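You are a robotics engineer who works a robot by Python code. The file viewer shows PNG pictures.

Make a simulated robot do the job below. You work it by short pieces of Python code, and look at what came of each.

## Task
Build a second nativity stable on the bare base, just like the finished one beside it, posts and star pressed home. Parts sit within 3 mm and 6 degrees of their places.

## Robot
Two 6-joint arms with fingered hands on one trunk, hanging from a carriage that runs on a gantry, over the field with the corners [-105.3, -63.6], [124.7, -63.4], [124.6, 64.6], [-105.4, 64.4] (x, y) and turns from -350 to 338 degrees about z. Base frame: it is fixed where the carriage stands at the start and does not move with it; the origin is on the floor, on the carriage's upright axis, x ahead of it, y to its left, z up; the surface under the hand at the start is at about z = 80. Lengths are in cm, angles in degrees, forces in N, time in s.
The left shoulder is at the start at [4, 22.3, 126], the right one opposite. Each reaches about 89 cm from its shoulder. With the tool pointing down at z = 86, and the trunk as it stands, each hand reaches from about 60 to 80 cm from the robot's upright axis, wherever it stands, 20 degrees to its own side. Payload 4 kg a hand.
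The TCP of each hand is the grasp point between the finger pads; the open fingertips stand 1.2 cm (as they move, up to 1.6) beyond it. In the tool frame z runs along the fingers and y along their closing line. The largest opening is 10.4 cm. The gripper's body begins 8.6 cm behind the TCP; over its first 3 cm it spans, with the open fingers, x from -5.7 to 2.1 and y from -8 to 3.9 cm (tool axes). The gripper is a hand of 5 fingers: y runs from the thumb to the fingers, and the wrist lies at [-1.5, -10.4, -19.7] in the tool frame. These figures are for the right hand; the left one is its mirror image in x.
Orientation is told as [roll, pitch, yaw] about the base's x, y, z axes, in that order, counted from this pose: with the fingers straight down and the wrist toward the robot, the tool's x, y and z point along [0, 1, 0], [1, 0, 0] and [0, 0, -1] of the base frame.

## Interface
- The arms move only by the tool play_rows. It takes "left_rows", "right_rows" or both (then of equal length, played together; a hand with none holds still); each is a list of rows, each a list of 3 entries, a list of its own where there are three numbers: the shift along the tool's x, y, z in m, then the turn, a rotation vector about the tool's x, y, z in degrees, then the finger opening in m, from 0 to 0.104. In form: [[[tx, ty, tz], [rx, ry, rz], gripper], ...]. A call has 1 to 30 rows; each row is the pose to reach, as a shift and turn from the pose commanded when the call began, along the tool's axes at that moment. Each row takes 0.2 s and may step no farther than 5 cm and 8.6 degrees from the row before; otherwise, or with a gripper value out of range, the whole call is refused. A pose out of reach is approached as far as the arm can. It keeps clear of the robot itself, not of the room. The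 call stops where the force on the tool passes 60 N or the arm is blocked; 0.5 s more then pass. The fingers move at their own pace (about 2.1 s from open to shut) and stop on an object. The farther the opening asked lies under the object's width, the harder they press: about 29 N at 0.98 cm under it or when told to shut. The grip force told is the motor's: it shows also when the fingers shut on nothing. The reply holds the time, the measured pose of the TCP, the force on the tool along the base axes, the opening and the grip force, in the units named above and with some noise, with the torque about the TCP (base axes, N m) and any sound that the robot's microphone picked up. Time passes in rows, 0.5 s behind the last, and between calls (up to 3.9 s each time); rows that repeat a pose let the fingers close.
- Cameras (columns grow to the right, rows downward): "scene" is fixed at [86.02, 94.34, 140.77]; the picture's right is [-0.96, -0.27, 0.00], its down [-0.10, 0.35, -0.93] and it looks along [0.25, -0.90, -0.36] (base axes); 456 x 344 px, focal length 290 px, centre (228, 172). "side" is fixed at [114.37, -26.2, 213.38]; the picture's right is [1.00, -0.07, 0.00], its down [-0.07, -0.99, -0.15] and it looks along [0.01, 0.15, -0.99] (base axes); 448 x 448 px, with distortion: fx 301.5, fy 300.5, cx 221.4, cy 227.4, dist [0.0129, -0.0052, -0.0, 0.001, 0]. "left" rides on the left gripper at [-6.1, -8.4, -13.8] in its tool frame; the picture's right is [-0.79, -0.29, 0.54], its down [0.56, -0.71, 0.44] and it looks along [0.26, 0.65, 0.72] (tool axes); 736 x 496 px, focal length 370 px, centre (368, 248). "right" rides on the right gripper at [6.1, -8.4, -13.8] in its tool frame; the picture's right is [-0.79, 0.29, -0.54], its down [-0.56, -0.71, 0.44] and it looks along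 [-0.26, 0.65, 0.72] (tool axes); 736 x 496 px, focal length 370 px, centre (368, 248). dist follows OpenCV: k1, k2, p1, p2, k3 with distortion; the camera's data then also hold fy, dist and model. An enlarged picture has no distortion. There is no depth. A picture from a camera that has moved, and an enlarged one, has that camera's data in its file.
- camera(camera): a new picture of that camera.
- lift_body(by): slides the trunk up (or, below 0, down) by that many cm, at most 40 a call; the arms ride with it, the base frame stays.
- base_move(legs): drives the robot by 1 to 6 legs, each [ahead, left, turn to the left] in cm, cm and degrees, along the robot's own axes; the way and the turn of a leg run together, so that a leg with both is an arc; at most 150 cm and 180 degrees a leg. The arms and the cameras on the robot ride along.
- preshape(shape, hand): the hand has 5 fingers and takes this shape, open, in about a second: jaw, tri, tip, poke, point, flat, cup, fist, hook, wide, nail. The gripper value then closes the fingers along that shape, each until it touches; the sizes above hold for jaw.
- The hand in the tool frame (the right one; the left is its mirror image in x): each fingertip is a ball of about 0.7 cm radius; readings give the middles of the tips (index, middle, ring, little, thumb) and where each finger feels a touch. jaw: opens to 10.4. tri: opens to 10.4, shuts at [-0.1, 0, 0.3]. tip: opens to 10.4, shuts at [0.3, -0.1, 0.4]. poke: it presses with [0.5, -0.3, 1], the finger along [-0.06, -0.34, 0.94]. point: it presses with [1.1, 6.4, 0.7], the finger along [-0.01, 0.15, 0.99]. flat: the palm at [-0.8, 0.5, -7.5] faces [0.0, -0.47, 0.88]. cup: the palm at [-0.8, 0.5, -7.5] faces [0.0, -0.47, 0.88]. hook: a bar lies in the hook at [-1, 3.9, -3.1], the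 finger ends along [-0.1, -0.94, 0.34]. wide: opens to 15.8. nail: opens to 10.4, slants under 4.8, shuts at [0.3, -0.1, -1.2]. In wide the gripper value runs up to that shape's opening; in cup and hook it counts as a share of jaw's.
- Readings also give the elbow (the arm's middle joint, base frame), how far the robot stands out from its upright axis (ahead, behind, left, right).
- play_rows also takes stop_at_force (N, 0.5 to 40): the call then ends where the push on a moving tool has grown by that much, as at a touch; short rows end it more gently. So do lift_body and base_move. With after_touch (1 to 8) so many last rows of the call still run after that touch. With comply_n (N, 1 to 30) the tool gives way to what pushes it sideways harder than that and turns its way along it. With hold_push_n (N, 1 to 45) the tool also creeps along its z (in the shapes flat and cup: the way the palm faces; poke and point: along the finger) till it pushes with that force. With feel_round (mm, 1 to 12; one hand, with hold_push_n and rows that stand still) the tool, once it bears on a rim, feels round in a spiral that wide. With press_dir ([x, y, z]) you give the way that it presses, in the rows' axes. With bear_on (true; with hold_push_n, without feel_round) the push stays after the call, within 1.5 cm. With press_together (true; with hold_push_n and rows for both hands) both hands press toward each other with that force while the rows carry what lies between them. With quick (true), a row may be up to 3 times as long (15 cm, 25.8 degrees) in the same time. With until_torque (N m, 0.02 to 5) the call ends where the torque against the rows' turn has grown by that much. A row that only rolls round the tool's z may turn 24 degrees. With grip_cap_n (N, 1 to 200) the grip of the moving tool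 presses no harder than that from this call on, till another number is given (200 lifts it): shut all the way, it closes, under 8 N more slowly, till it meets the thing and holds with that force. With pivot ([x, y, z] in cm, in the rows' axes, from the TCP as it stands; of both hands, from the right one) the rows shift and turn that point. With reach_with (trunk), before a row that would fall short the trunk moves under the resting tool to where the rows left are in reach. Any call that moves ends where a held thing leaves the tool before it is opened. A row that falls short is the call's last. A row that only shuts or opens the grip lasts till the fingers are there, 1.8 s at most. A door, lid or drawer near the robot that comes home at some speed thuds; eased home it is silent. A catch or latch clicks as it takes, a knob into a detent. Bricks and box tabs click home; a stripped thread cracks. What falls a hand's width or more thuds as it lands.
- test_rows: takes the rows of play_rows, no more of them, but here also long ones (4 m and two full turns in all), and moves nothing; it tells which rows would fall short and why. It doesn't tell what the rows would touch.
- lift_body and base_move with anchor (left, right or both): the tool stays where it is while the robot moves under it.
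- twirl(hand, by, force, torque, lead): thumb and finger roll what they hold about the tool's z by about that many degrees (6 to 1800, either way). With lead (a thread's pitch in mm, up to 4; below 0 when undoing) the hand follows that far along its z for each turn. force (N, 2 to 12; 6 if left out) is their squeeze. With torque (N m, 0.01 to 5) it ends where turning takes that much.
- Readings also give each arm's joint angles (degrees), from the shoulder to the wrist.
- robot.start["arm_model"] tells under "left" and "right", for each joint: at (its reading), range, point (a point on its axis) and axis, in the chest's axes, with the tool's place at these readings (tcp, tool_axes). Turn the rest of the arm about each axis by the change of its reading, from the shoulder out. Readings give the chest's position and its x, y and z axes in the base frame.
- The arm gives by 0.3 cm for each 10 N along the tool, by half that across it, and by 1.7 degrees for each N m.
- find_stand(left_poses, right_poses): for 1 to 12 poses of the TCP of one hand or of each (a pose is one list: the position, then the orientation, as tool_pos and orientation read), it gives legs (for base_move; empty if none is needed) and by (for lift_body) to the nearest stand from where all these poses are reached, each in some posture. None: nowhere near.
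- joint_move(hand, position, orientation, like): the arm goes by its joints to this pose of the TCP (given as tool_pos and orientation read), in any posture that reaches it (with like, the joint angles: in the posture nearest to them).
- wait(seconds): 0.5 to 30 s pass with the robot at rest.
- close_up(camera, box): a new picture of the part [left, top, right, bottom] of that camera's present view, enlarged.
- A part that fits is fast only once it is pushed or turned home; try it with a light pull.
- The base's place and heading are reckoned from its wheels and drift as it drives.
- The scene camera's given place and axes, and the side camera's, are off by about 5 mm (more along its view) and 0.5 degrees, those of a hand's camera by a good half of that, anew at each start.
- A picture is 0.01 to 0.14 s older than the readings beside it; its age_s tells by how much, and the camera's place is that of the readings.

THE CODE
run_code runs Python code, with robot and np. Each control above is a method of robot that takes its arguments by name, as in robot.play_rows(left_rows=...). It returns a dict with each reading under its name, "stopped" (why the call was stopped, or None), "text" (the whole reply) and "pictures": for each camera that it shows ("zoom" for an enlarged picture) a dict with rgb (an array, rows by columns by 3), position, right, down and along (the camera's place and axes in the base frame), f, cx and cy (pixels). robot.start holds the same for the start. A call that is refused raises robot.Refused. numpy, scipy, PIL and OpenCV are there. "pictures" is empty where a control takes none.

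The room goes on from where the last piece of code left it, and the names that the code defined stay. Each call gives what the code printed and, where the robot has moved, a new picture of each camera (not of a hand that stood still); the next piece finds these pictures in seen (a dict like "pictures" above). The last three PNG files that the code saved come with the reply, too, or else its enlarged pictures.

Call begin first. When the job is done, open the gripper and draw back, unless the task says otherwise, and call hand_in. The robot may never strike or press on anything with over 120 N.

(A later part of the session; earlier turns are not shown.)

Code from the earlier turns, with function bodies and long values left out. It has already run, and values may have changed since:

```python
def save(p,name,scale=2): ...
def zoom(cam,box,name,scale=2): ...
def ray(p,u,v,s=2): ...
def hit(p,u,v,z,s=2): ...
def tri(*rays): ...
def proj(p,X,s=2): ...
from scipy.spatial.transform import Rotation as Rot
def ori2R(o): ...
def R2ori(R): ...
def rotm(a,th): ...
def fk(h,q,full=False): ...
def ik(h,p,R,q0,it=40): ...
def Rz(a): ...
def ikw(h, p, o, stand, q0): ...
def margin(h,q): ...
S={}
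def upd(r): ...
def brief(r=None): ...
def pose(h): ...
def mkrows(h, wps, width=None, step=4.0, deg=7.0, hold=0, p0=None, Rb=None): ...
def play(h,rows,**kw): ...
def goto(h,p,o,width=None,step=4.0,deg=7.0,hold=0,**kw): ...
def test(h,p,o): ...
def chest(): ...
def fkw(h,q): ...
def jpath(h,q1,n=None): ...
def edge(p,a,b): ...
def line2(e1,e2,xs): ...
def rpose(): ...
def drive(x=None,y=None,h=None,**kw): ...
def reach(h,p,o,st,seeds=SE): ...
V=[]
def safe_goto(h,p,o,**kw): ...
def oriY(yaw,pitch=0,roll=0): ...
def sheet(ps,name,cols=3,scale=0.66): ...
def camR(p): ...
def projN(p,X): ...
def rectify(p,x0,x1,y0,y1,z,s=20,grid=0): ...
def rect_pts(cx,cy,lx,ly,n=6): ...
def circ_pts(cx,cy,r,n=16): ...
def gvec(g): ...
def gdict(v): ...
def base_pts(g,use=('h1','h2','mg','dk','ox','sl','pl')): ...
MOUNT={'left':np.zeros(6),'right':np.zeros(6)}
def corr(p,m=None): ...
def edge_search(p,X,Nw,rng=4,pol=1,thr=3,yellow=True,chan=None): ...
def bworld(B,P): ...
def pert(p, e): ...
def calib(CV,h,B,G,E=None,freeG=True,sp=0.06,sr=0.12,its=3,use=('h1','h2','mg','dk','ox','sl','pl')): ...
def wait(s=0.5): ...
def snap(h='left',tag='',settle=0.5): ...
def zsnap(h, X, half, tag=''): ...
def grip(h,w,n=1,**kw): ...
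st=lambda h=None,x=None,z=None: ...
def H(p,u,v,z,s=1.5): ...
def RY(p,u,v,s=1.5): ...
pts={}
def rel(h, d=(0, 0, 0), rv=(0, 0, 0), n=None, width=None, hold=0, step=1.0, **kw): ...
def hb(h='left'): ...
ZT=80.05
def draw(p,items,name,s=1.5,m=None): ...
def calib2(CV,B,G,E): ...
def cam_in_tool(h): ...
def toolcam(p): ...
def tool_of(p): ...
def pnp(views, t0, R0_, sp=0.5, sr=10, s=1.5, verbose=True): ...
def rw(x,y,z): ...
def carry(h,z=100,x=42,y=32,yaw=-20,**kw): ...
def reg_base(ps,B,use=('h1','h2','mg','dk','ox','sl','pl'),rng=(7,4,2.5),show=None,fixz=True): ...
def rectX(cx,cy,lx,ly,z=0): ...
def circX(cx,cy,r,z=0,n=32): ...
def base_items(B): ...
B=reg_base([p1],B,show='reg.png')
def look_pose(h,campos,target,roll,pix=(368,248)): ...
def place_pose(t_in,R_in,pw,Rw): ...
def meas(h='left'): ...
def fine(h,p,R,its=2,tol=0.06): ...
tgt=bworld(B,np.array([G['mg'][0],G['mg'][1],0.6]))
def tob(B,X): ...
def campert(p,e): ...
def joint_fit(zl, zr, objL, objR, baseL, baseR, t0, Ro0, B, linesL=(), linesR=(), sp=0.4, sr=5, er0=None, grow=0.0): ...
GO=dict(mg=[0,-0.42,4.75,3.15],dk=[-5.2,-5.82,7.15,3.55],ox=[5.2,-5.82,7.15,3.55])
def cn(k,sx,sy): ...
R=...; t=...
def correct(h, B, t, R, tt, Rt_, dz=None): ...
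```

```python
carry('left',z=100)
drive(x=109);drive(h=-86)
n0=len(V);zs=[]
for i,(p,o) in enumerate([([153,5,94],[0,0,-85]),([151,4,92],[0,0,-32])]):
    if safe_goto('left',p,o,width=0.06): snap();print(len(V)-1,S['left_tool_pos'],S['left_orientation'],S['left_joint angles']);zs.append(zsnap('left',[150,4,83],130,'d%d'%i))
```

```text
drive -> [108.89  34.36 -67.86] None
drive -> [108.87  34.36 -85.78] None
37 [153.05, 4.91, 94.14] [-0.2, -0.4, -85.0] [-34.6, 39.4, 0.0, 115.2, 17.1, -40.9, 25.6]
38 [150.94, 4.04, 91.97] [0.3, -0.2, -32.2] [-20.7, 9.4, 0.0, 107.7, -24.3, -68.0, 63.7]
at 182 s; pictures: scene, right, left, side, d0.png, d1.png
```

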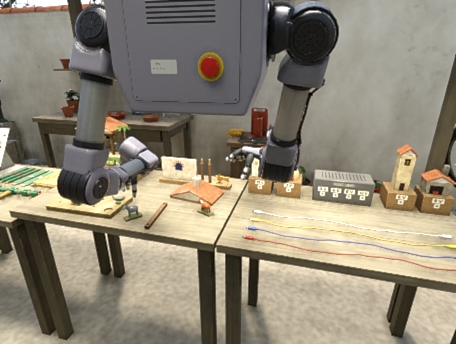

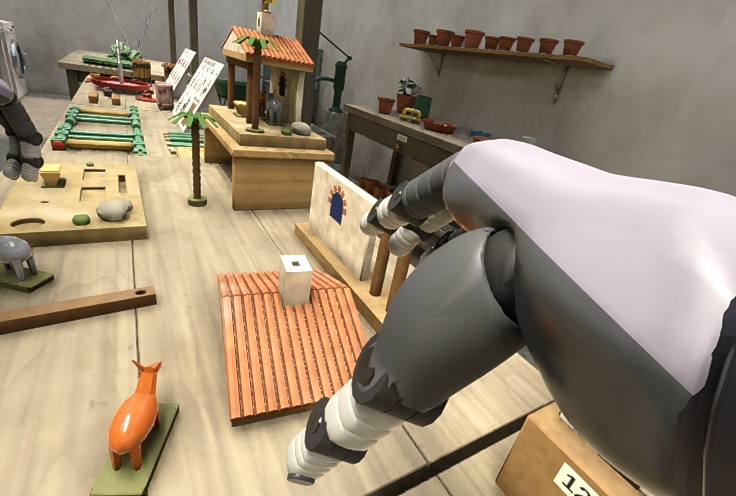

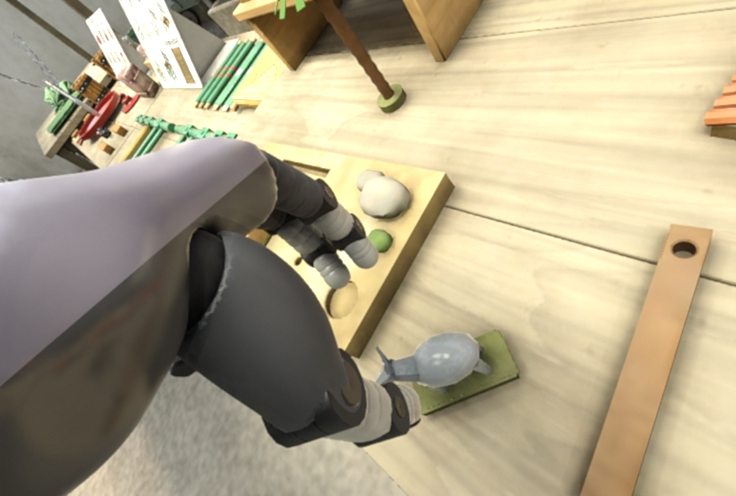

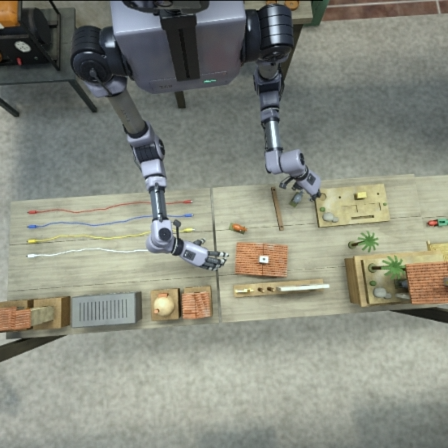

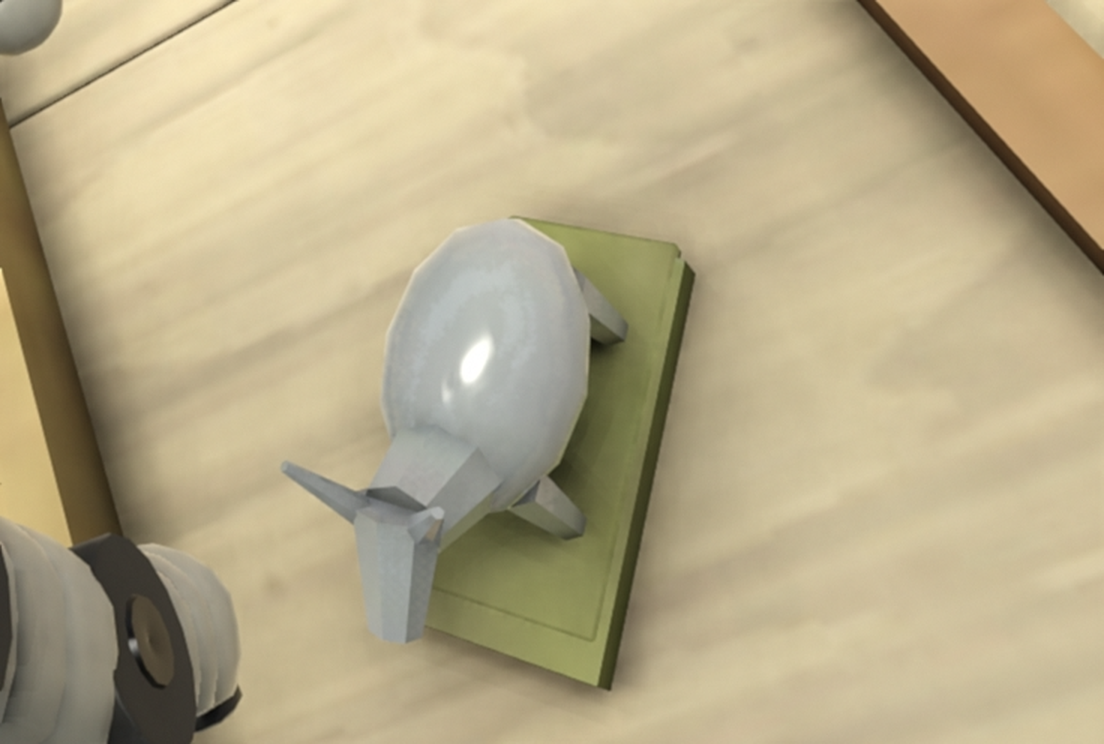

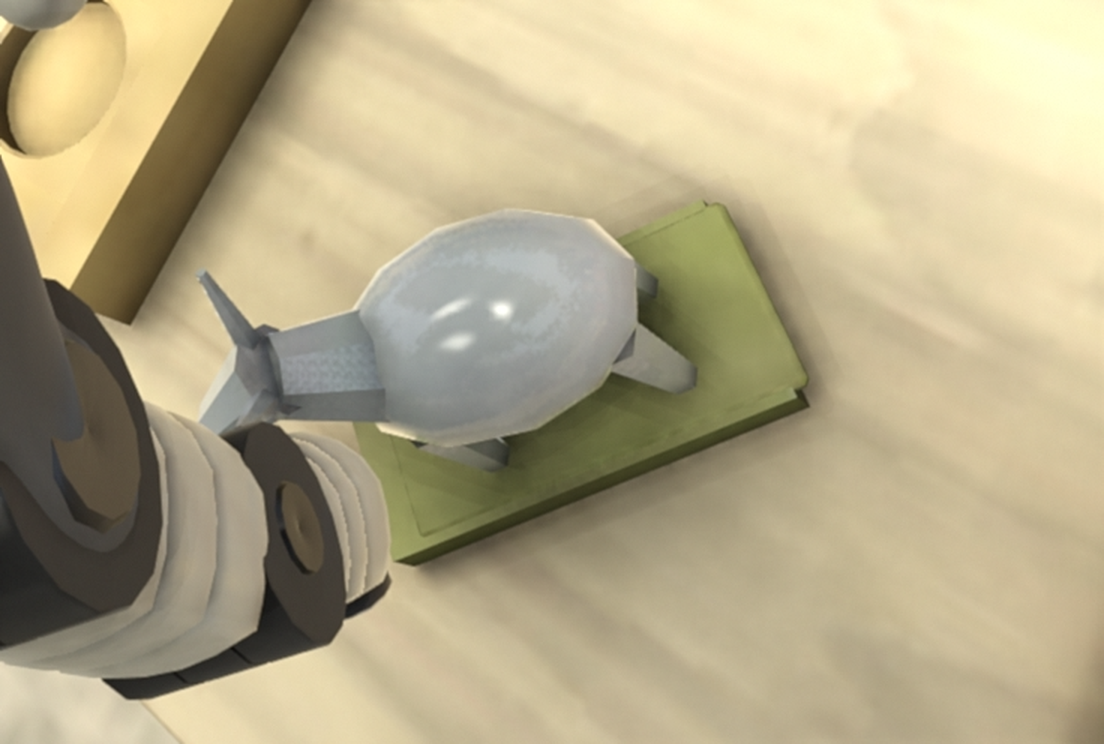

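```python
d0,d1=zs
for k,a,b in [('FLt',(600,683),(395,560)),('FLb',(610,689),(413,565)),('RLt',(684,260),(797,390)),('RLb',(695,272),(810,405)),('body',(487,368),(497,328)),('ear',(286,466),(202,274))]:
    x,e=tri(RY(d0,*a),RY(d1,*b));pts[k]=x;print(k,x,e)
zt=ZT+0.72
FL,RL,RRr=H(d1,395,560,zt),H(d1,797,390,zt),H(d1,703,202,zt);print(FL,RL,RRr,np.linalg.norm(FL-RL),np.linalg.norm(RL-RRr),np.degrees(np.arctan2(*(FL-RL)[1::-1])))
print(H(d0,600,683,zt),H(d0,684,260,zt),H(d0,512,217,zt), 'rear',H(d1,722,205,zt),H(d1,807,380,zt))
q=corr(d0);dist=np.linalg.norm(pts['body']-q['position']);print('halfwidth',101/(q['f']*1.5)*dist,'len',145/(corr(d1)['f']*1.5)*np.linalg.norm(pts['body']-d1['position']))
```

```text
FLt [151.64   7.81  81.09] [0.01, 0.01]
FLb [151.67   7.82  80.4 ] [0.01, 0.01]
RLt [147.65   2.43  80.97] [0.02, 0.02]
RLb [147.6    2.49  80.39] [0.01, 0.01]
body [150.71   3.85  83.9 ] [0.04, 0.04]
ear [153.03   5.25  87.47] [0.02, 0.02]
[151.8    7.87  80.77] [147.73   2.41  80.77] [150.21   0.59  80.77] 6.807447010749901 3.0693001693294235 53.33799873538
[151.7    7.76  80.77] [147.64   2.37  80.77] [149.88   0.39  80.77] rear [149.92   0.5   80.77] [147.68   2.21  80.77]
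halfwidth 1.6441496905971098 len 2.233198881334094
at 182 s; pictures: none, as the robot has not moved
```

```python
def handgrid(z,h='left',plane='x',val=0,name='hg.png'):
    pt,Rt=pose(h);it=[]
    for a in range(-6,7,2):
        if plane=='x': it.append(dict(X=np.array([[val,a,-10],[val,a,2]])@Rt.T+pt,closed=False,c=(0,0,255) if a else(255,0,0)))
        else: it.append(dict(X=np.array([[a,val,-10],[a,val,2]])@Rt.T+pt,closed=False,c=(0,0,255) if a else(255,0,0)))
    for b_ in range(-10,3,2):
        if plane=='x': it.append(dict(X=np.array([[val,-6,b_],[val,6,b_]])@Rt.T+pt,closed=False,c=(0,0,255) if b_ else(255,0,0)))
        else: it.append(dict(X=np.array([[-6,val,b_],[6,val,b_]])@Rt.T+pt,closed=False,c=(0,0,255) if b_ else(255,0,0)))
    draw(z,it,name)
MOUNT['right']=np.array([0.11,0.33,-0.13,-0.34,0.33,0.04])
safe_goto('left',[152,-10,103],[0,0,-88],width=0.03);grip('left',0.03,3)
snap();snap('right',settle=0);z=zsnap('right',pose('left')[0]+[0,0,4],100,'');handgrid(z,plane='x',val=2.7,name='hg1.png')
safe_goto('left',[152,-10,103],[0,0,-10]);snap();snap('right',settle=0);z=zsnap('right',pose('left')[0]+[0,0,4],100,'');handgrid(z,plane='y',val=0,name='hg2.png');hb();print(S['left_fingertips'])
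```

```text
[152.29, -9.83, 102.95] [-0.1, -0.7, -10.0] F [0.7, 0.0, 0.7] T [-0.01, 0.02, -0.04] w 3.12 g 0.1
[[-0.76, 2.29, 0.43], [0.95, 2.17, 0.41], [2.63, -0.62, -5.49], [4.3, -0.95, -6.25], [0.01, -2.3, 0.37]]
at 189 s; pictures: scene, left, side, hg1.png, hg2.png
```

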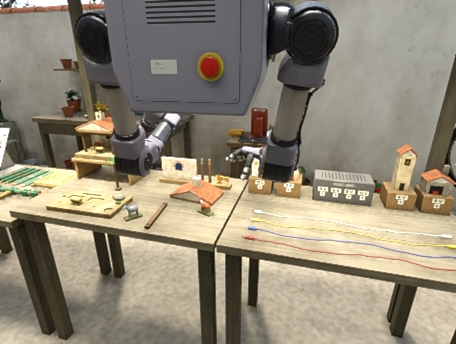

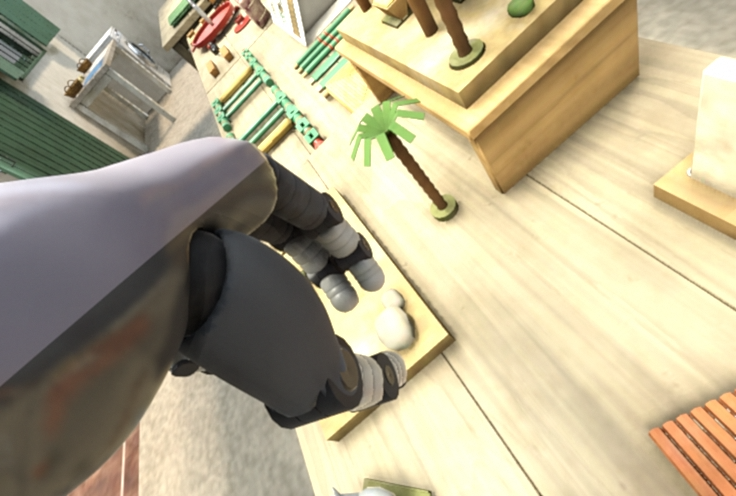

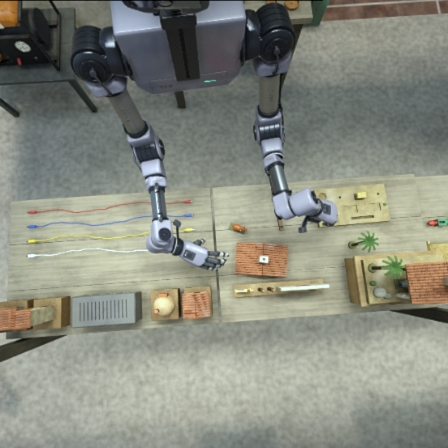

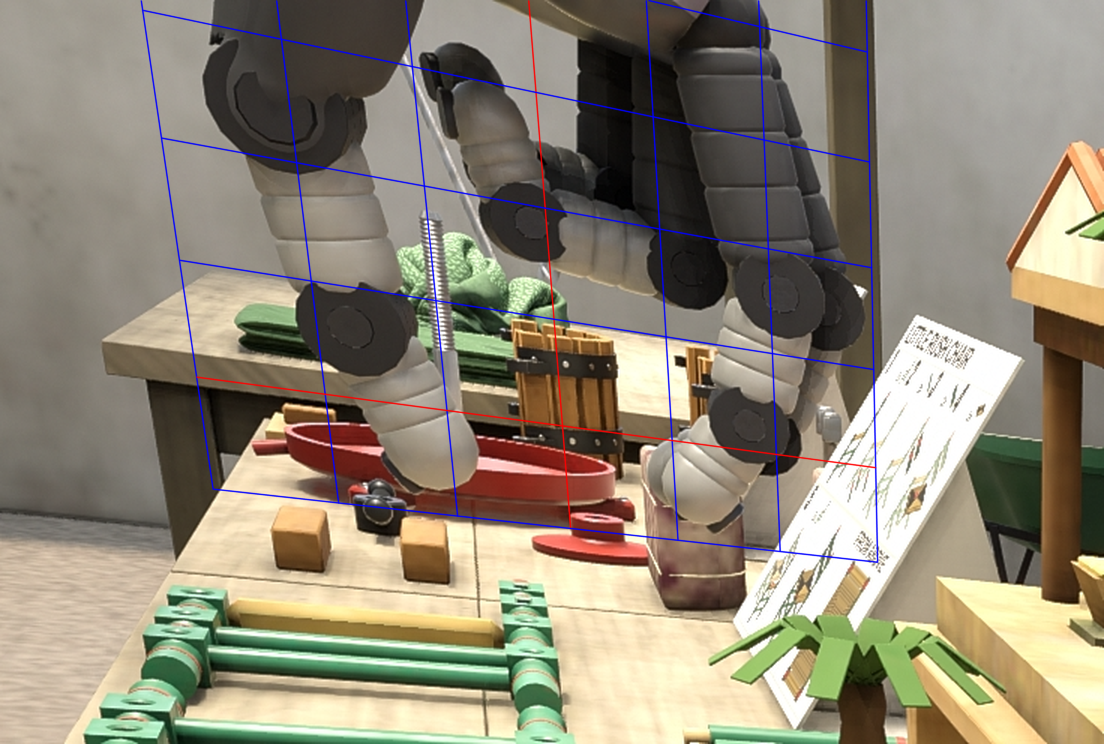

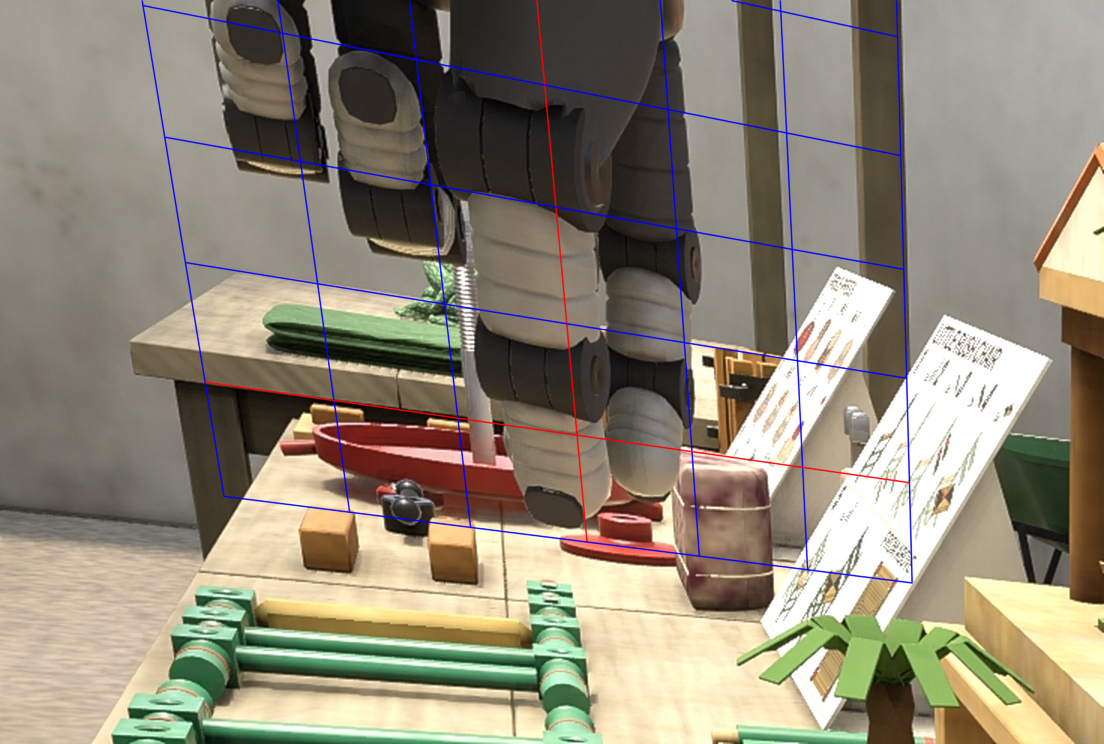

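```python
def Ry(a): return rotm(np.array([0,1.,0]),np.radians(a))
def Rx(a): return rotm(np.array([1.,0,0]),np.radians(a))
Rg=ori2R([0,0,53.4-90])@Ry(22);body=np.array([150.75,3.85,83.55]);pg=body-0.35*Rg[:,2]-0.03*Rg[:,0]
print(pg,R2ori(Rg),test('left',pg+[0,0,8],Rg)[:120])
safe_goto('left',[151,2,98],[0,0,-36],width=0.06)
safe_goto('left',pg+[0,0,8],Rg)
if safe_goto('left',pg+[0,0,3],Rg,step=2):
    goto('left',pg,Rg,step=0.5,stop_at_force=3);fine('left',pg,Rg,its=1);hb();print(S.get('left_touch'))
    d2=zsnap('left',body+[0,0,-1],130,'d2');snap('right',settle=0);d3=zsnap('right',body,70,'d3')
```

```text
[150.66   3.72  83.86] [ 22.    0.  -36.6] every row is in reach
left fingertips at the last pose, as now bent (base frame): [[152.1, 1.9, 91.2], [153.0, 3.3, 91.9
fine err [ 0.01 -0.15  0.01] [-0.19 -0.41  0.37]
[150.7, 3.86, 83.82] [21.9, 0.4, -37.0] F [0.1, 0.0, 0.5] T [0.0, -0.01, 0.0] w 5.8 g 0.0
[[-0.86, 0.95, 0.08], [1.12, 0.62, 0.39], None, None, [0.07, -1.35, 0.22]]
at 196 s; pictures: scene, left, side, d2.png, d3.png
```

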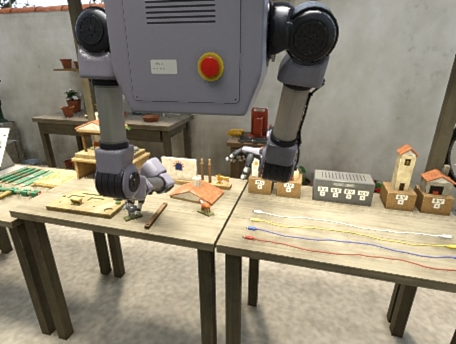

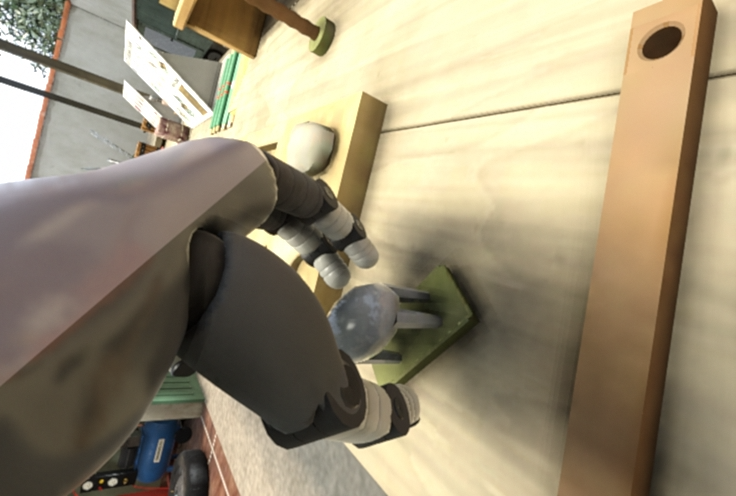

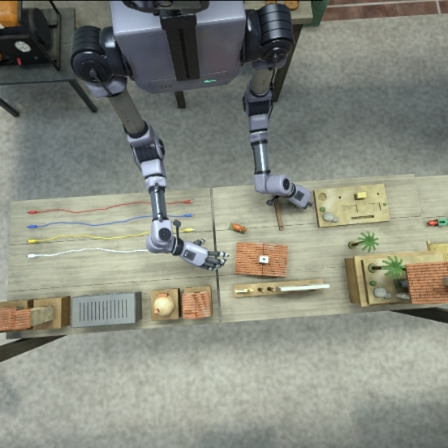

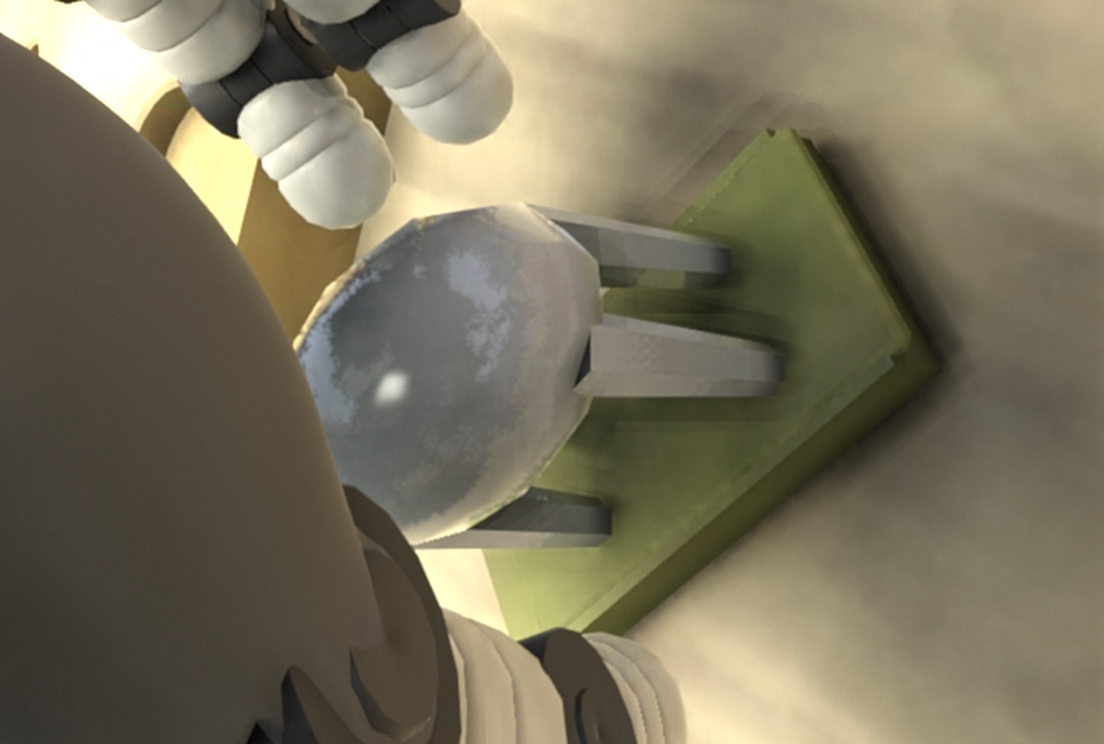

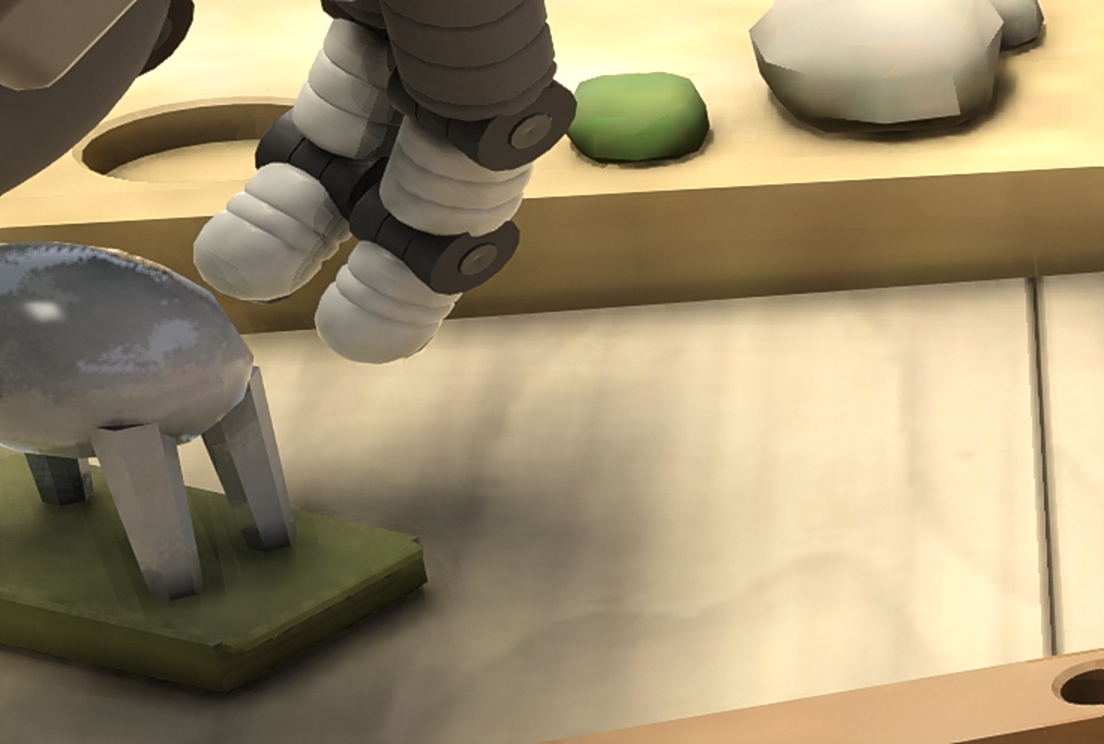

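```python
for k,a,b,c in [('RLb',(695,272),(810,405),(941,367)),('body',(487,368),(497,328),(445,372))]:
    print(k,*tri(RY(d0,*a),RY(d1,*b),RY(d2,*c)),tri(RY(d1,*b),RY(d2,*c)),tri(RY(d0,*a),RY(d2,*c)))
print(H(d2,941,367,ZT),H(d2,812,141,ZT),H(d2,625,633,ZT))
print('right',H(d3,223,692,ZT),H(d3,428,582,ZT), tri(RY(d2,941,367),RY(d3,223,692)),tri(RY(d2,812,141),RY(d3,428,582)))
pt,Rt=pose('left');print(np.array(S['left_fingertips'])@Rt.T+pt)
```

```text
RLb [147.6    2.48  80.29] [0.03, 0.02, 0.04] (array([147.65,   2.5 ,  80.18]), [0.02, 0.02]) (array([147.59,   2.47,  80.29]), [0.03, 0.03])
body [150.66   3.88  84.06] [0.05, 0.06, 0.03] (array([150.54,   3.86,  84.18]), [0.01, 0.01]) (array([150.7 ,   3.9 ,  84.07]), [0.02, 0.02])
[147.74   2.53  80.05] [150.24   0.63  80.05] [151.13   7.06  80.05]
right [147.61   2.48  80.05] [150.09   0.51  80.05] (array([147.85,   2.55,  79.9 ]), [0.01, 0.01]) (array([150.47,   0.61,  79.81]), [0.03, 0.03])
[[153.28   1.13  83.13]
 [154.32   2.51  83.79]
 [150.47   4.52  89.9 ]
 [150.98   5.73  91.23]
 [147.75   6.18  83.55]]
at 196 s; pictures: none, as the robot has not moved
```

```python
def upd(r):
    if 'left_tool_pos' in r: S.pop('left_touch',None);S.pop('right_touch',None)
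    for k,v in r.items():
        if k not in('pictures','text'): S[k]=v
    return r
rel('left',[-0.03,-0.02,0.27])
r=grip('left',0.0,9,grip_cap_n=5);hb();print(S.get('left_touch'),S['left_fingertips'])
snap();d4=zsnap('left',body+[0,0,-1],130,'d4')
rel('left',[0,0,3],step=0.6);hb();print(S.get('left_touch'))
snap();d5=zsnap('left',pose('left')[0]+[0,0,-1.5],130,'d5')
```

```text
[150.65, 3.77, 84.08] [21.9, 0.4, -37.0] F [-0.3, 0.4, -0.5] T [-0.01, 0.0, -0.01] w 2.11 g 3.7
[[-0.52, 1.04, 0.05], [0.91, 1.15, 0.18], None, None, [0.16, -1.57, -0.01]] [[-0.66, 1.54, 0.38], [1.01, 1.58, 0.4], [2.6, -0.63, -6.07], [4.2, -0.85, -6.65], [-0.04, -2.09, 0.29]]
[150.59, 3.63, 87.07] [21.8, 0.3, -37.0] F [0.0, 1.2, 0.3] T [-0.01, -0.02, -0.01] w 2.11 g 3.6
[[-0.47, 0.98, 0.07], [0.93, 1.03, 0.21], None, None, [0.12, -1.63, -0.04]]
at 202 s; pictures: scene, left, side, d4.png, d5.png
```

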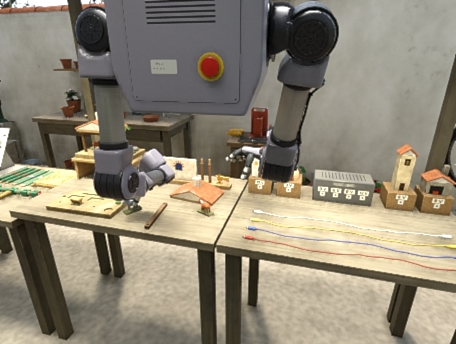

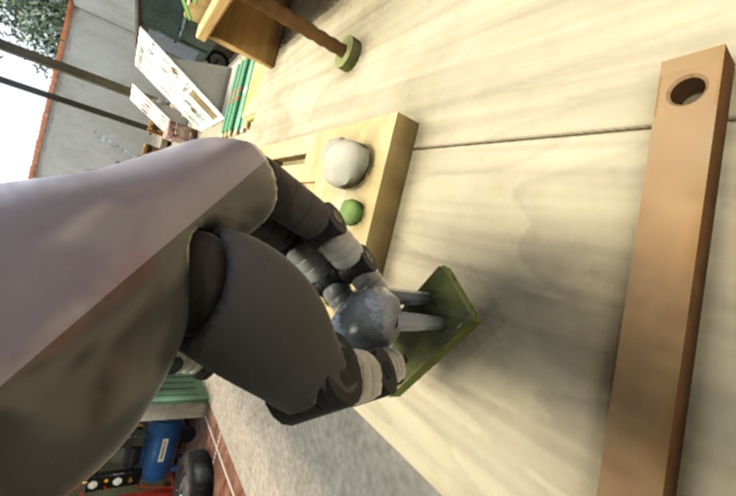

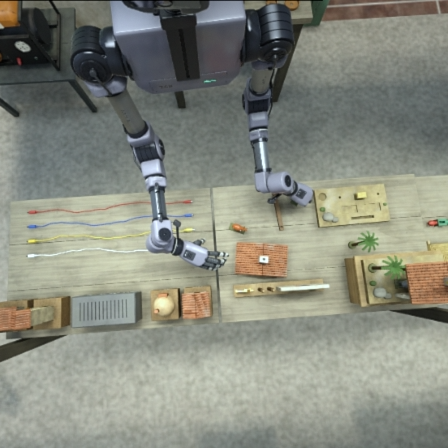

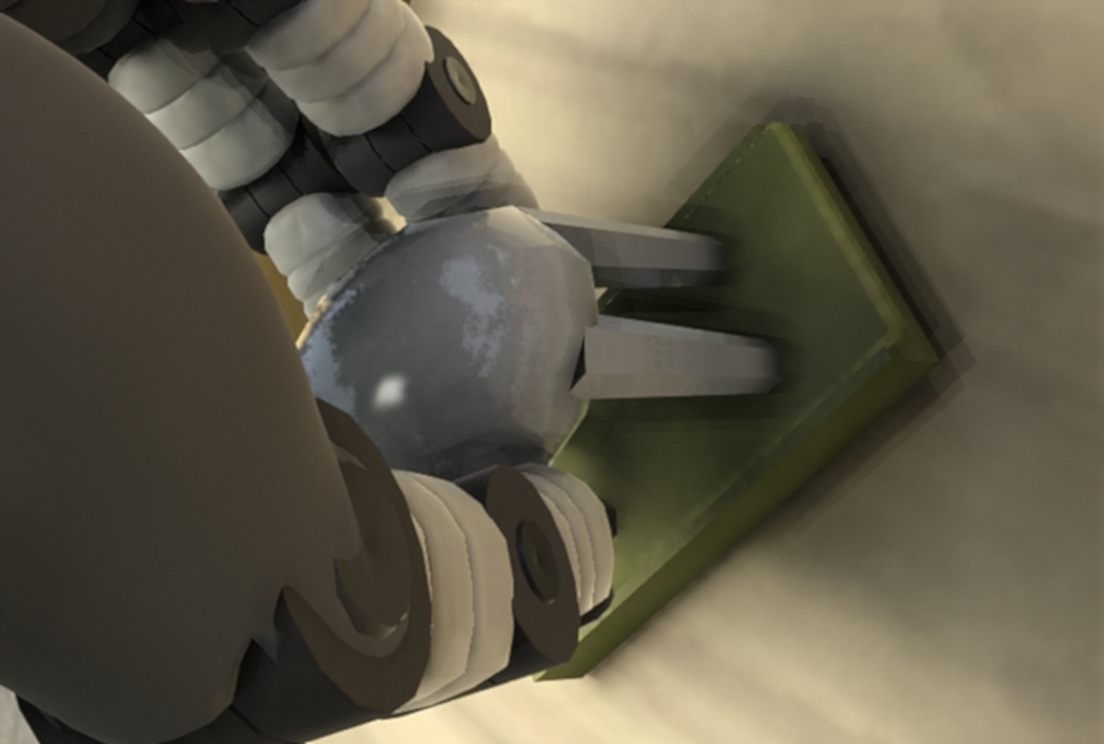

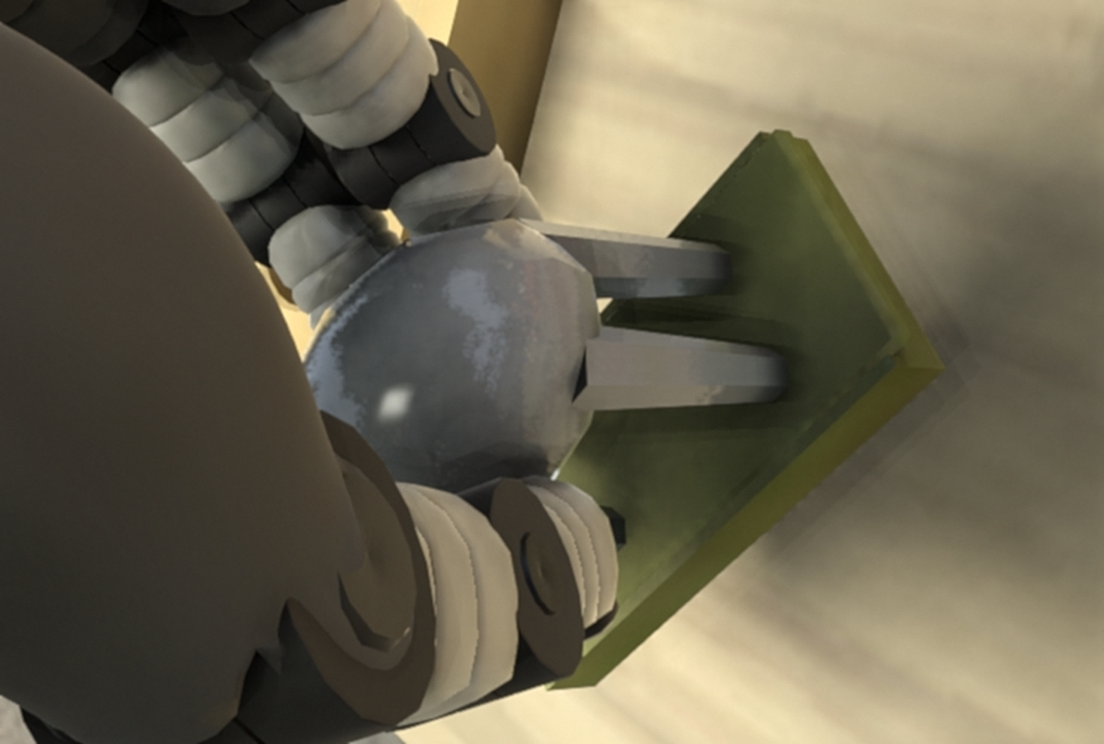

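```python
pt,Rt=np.array([150.65,3.77,84.08]),ori2R([21.9,0.4,-37.0])
t0=Rt.T@(np.array([150.95,4.2,80.1])-pt);Rm0=Rt.T@Rz(53.4)
a,b,th=3.37,1.57,0.65
t_in,R_in=pnp([(toolcam(d5),[((-a,b,0),(944,368)),((-a,-b,0),(807,140)),((a,b,0),(595,686)),((a,b,th),(549,689))],[])],t0,Rm0,sp=0.25,sr=6)
rel('left',[0,0,10],step=1.5)
drive(h=-68);drive(x=123.5,y=34.5);hb()
tgt=bworld(B,np.array([-5.2,-5.82,1.0]))
pT,RT=place_pose(t_in,R_in,tgt,Rz(B[3]));print(pT,R2ori(RT))
safe_goto('left',pT+[0,0,10],RT,step=2,deg=4);p1=snap();hb()
B=reg_base([p1],B,use=('h1','h2','dk','ox','sl','pl'),show='reg.png')
```

```text
res px [-0.4 -0.3  0.3  0.5 -2.4 -0.3  2.5  0.2] 
 dx [-0.09 -0.1  -0.23 -0.15 -3.02 -0.37] sd [0.03 0.04 0.09 0.8  0.58 0.44]
drive -> [108.85  34.35 -68.18] None
drive -> [123.74  34.5  -68.09] None
[172.6, 18.2, 97.09] [21.9, 0.5, -19.2] F [0.0, 0.0, -0.2] T [0.0, 0.01, 0.02] w 2.1 g 3.7
[173.24  -2.49  86.65] [ 24.92   0.69 -89.31]
[173.23, -2.64, 96.68] [24.8, 0.5, -89.5] F [0.5, 0.5, 0.2] T [0.0, 0.01, -0.02] w 2.02 g 3.6
base [178.79   3.56  81.87   1.34] n 84 med 0.24
at 212 s; pictures: scene, right, left, side, reg.png
```

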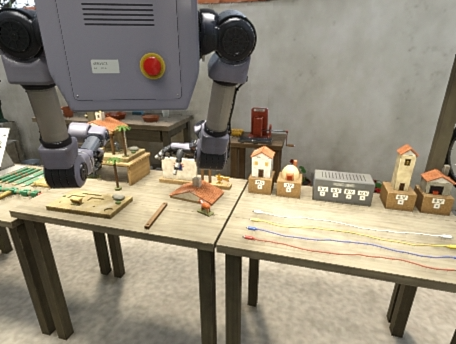

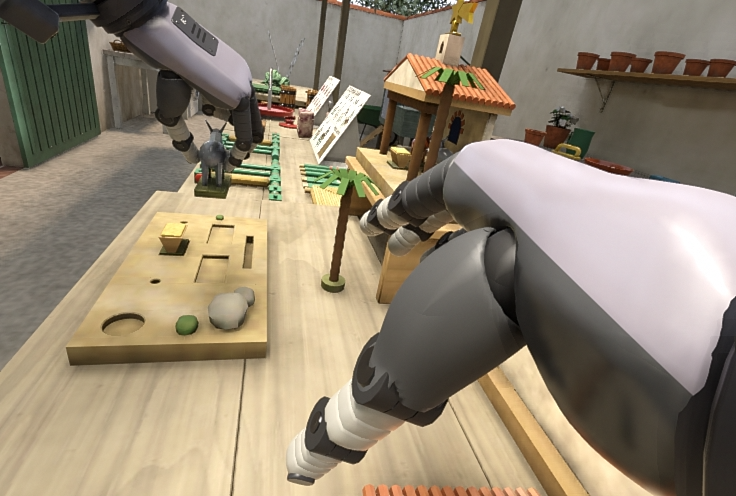

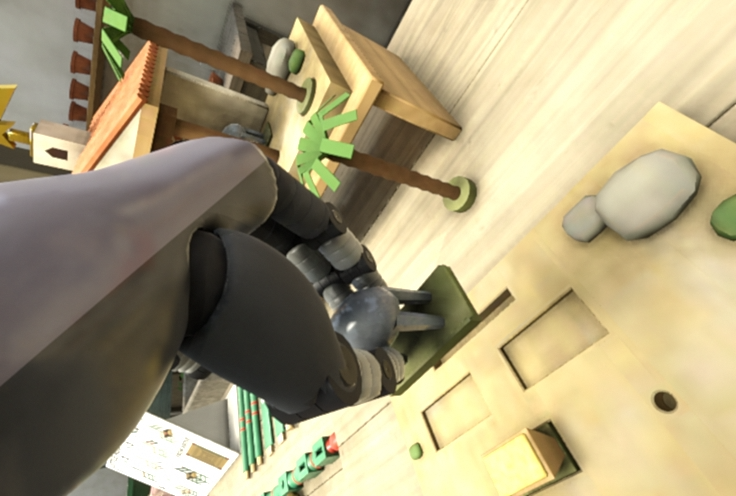

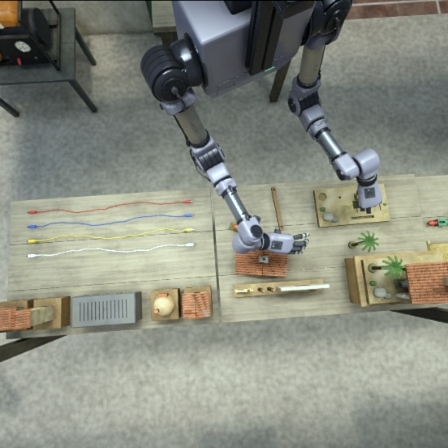

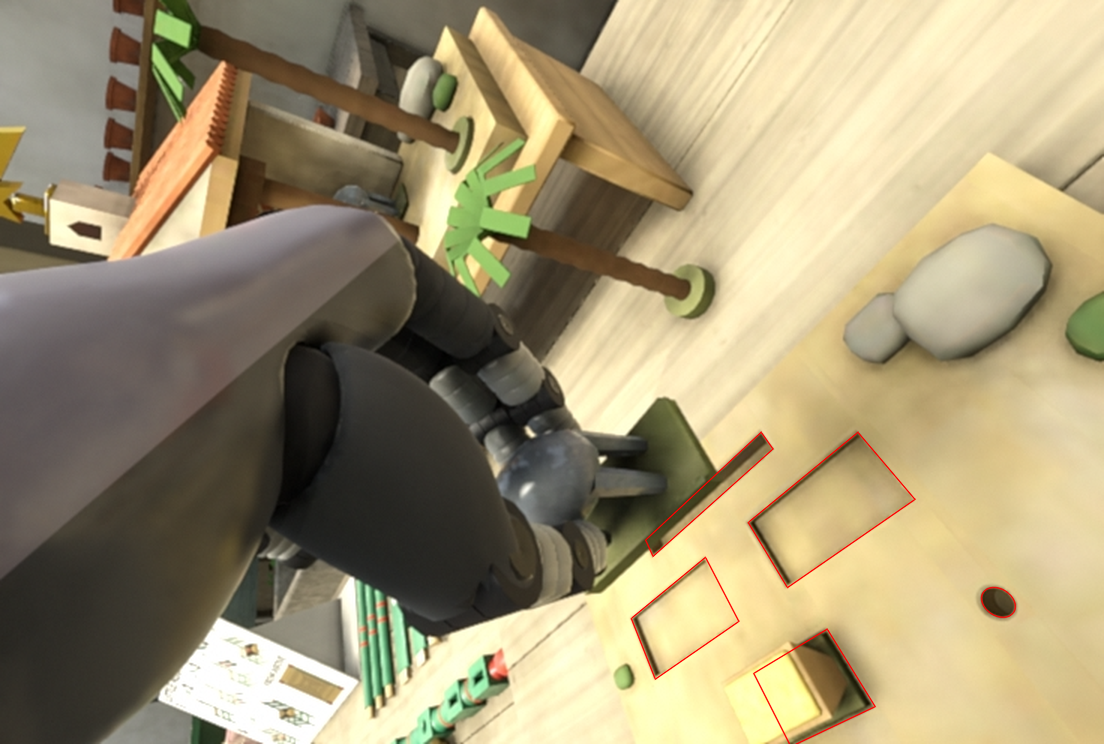

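```python
tgt=bworld(B,np.array([-5.2,-5.82,0.8]))
pT,RT=place_pose(t_in,R_in,tgt,Rz(B[3]))
goto('left',pT+[0,0,2],RT,step=2);goto('left',pT,RT,step=0.7,stop_at_force=3);fine('left',pT,RT,its=1);hb()
def both(X,hl=125,hr=62,dz=1):
    snap();zl=zsnap('left',X,hl,'hl');snap('right',settle=0);zr=zsnap('right',np.array(X)+[0,0,dz],hr,'hr');return zl,zr
zl,zr=both(tgt+[-0.7,0,-0.5])
```

```text
fine err [-0.09  0.02 -0.02] [ 0.21 -0.01 -0.43]
[173.31, -2.54, 86.45] [24.9, 0.5, -88.9] F [0.4, -0.2, -0.6] T [0.0, 0.01, 0.0] w 2.0 g 3.5
at 216 s; pictures: scene, left, side, hl.png, hr.png
```

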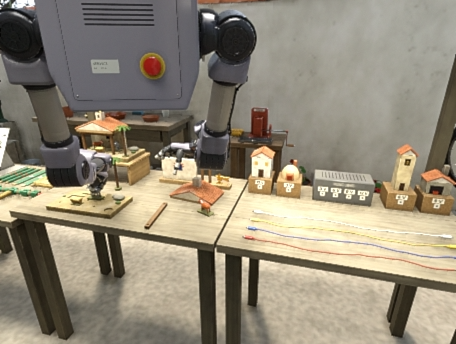

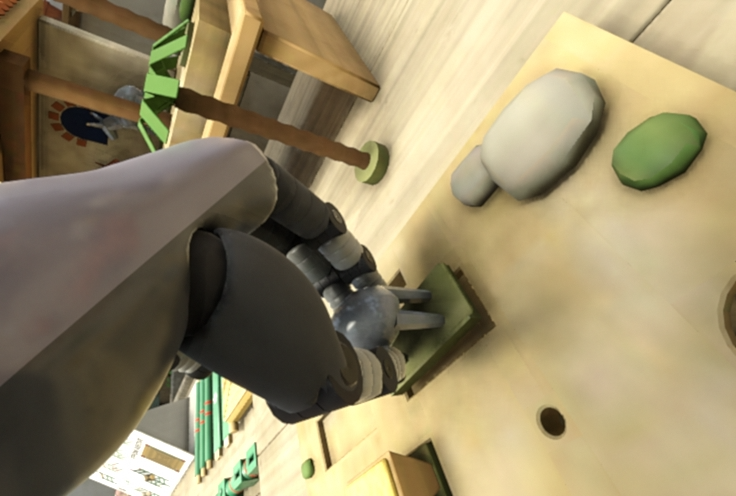

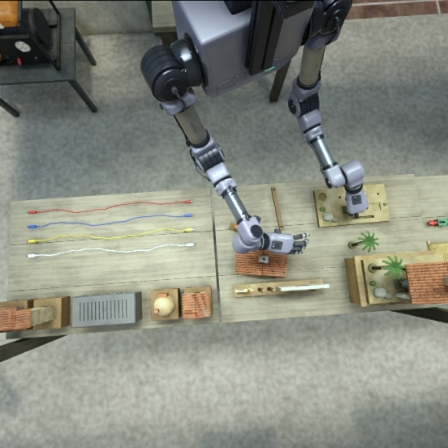

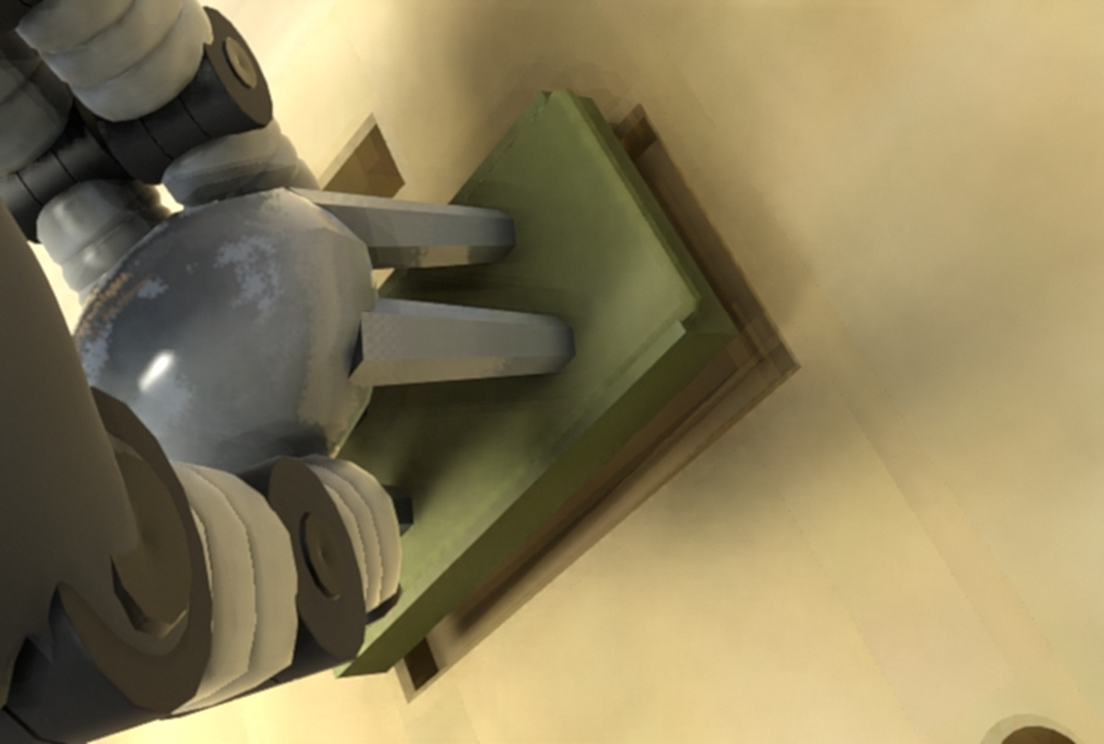

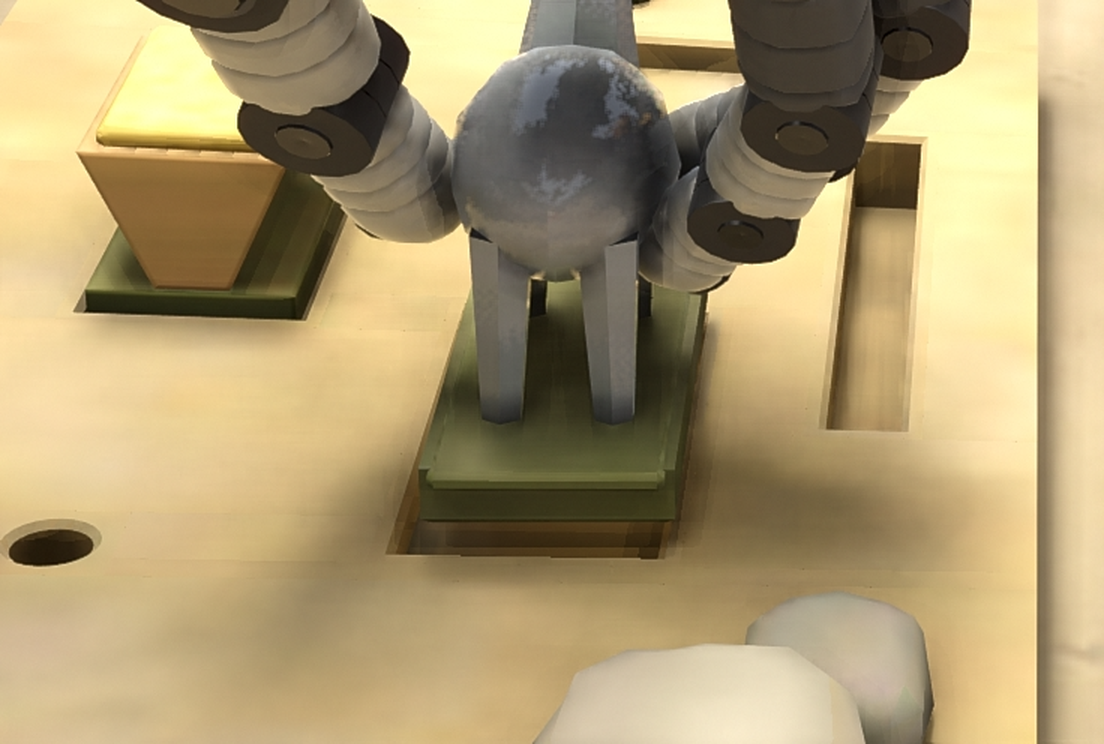

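```python
GO['sl']=[0,-10.05,10.25,1.2]
t,R,x=joint_fit(zl,zr,
 [((-a,b,0),(739,333)),((-a,-b,0),(590,99)),((a,b,0),(387,671)),((a,b,th),(338,677))],
 [((-a,b,0),(420,519)),((-a,-b,0),(675,520)),((a,-b,0),(706,310))][:2],
 [(cn('dk',-1,-1),(639,103)),(cn('dk',-1,1),(800,367)),(cn('dk',1,1),(410,703)),(cn('sl',-1,-1),(374,113)),(cn('sl',-1,1),(405,184))],
 [(cn('dk',-1,1),(385,554)),(cn('dk',-1,-1),(665,559)),(cn('mg',-1,1),(73,312)),(cn('mg',-1,-1),(305,320)),(cn('sl',-1,1),(819,430)),(cn('sl',-1,-1),(910,432)),(cn('sl',1,-1),(928,136)),((-8.63,0,0),(50,543))],
 np.array([-5.2,-5.82,0.8]),np.eye(3),B,linesR=[((-a,b,th),(a,b,th),(462,310)),((-a,-b,0),(a,-b,0),(703,330))])
```

```text
res [-1. -2.  2.  3. -4. -1.  3. -2.  0. -1.  2.  0. -1.  2. -1.  2. -1. -2.  2.  1. -3. -2. -1.  1.  1.  1. -2. -1.  3.  0.  5. -0. -2.  0.  0.  0. -1.
 -0. -3.  5.]
camL [ 0.21 -0.08  0.02  0.02 -0.02  0.11] camR [ 0.1  -0.   -0.11 -0.05 -0.04 -0.08]
obj [-5.27 -6.01  0.53] rot [-1.23  0.32  1.33] sd [0.03 0.01 0.03 0.61 0.34 0.22]
at 216 s; pictures: none, as the robot has not moved
```

```python
correct('left',B,t,R,[-5.2,-5.82,0],np.eye(3),dz=0);hb()
r=rel('left',[0,0,-1.3],n=14,stop_at_force=2.5);hb();print(S.get('left_touch'))
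zl,zr=both(tgt+[-0.7,0,-0.5]);hb()
```

```text
[173.12, -2.39, 86.33] [25.1, 2.1, -90.3] F [-0.3, 0.5, -0.3] T [-0.01, 0.0, -0.01] w 2.0 g 3.7
[173.32, -2.39, 85.19] [24.9, 2.0, -90.4] F [0.0, -0.4, 0.8] T [-0.01, 0.01, 0.02] w 1.81 g 4.7
[[-0.56, 0.85, 0.2], [0.9, 1.0, 0.15], None, None, [0.13, -1.41, -0.36]]
[173.26, -2.43, 85.24] [24.9, 2.0, -90.4] F [-0.1, -0.7, -0.4] T [-0.04, 0.02, -0.01] w 1.63 g 5.1
at 221 s; pictures: scene, left, side, hl.png, hr.png
```

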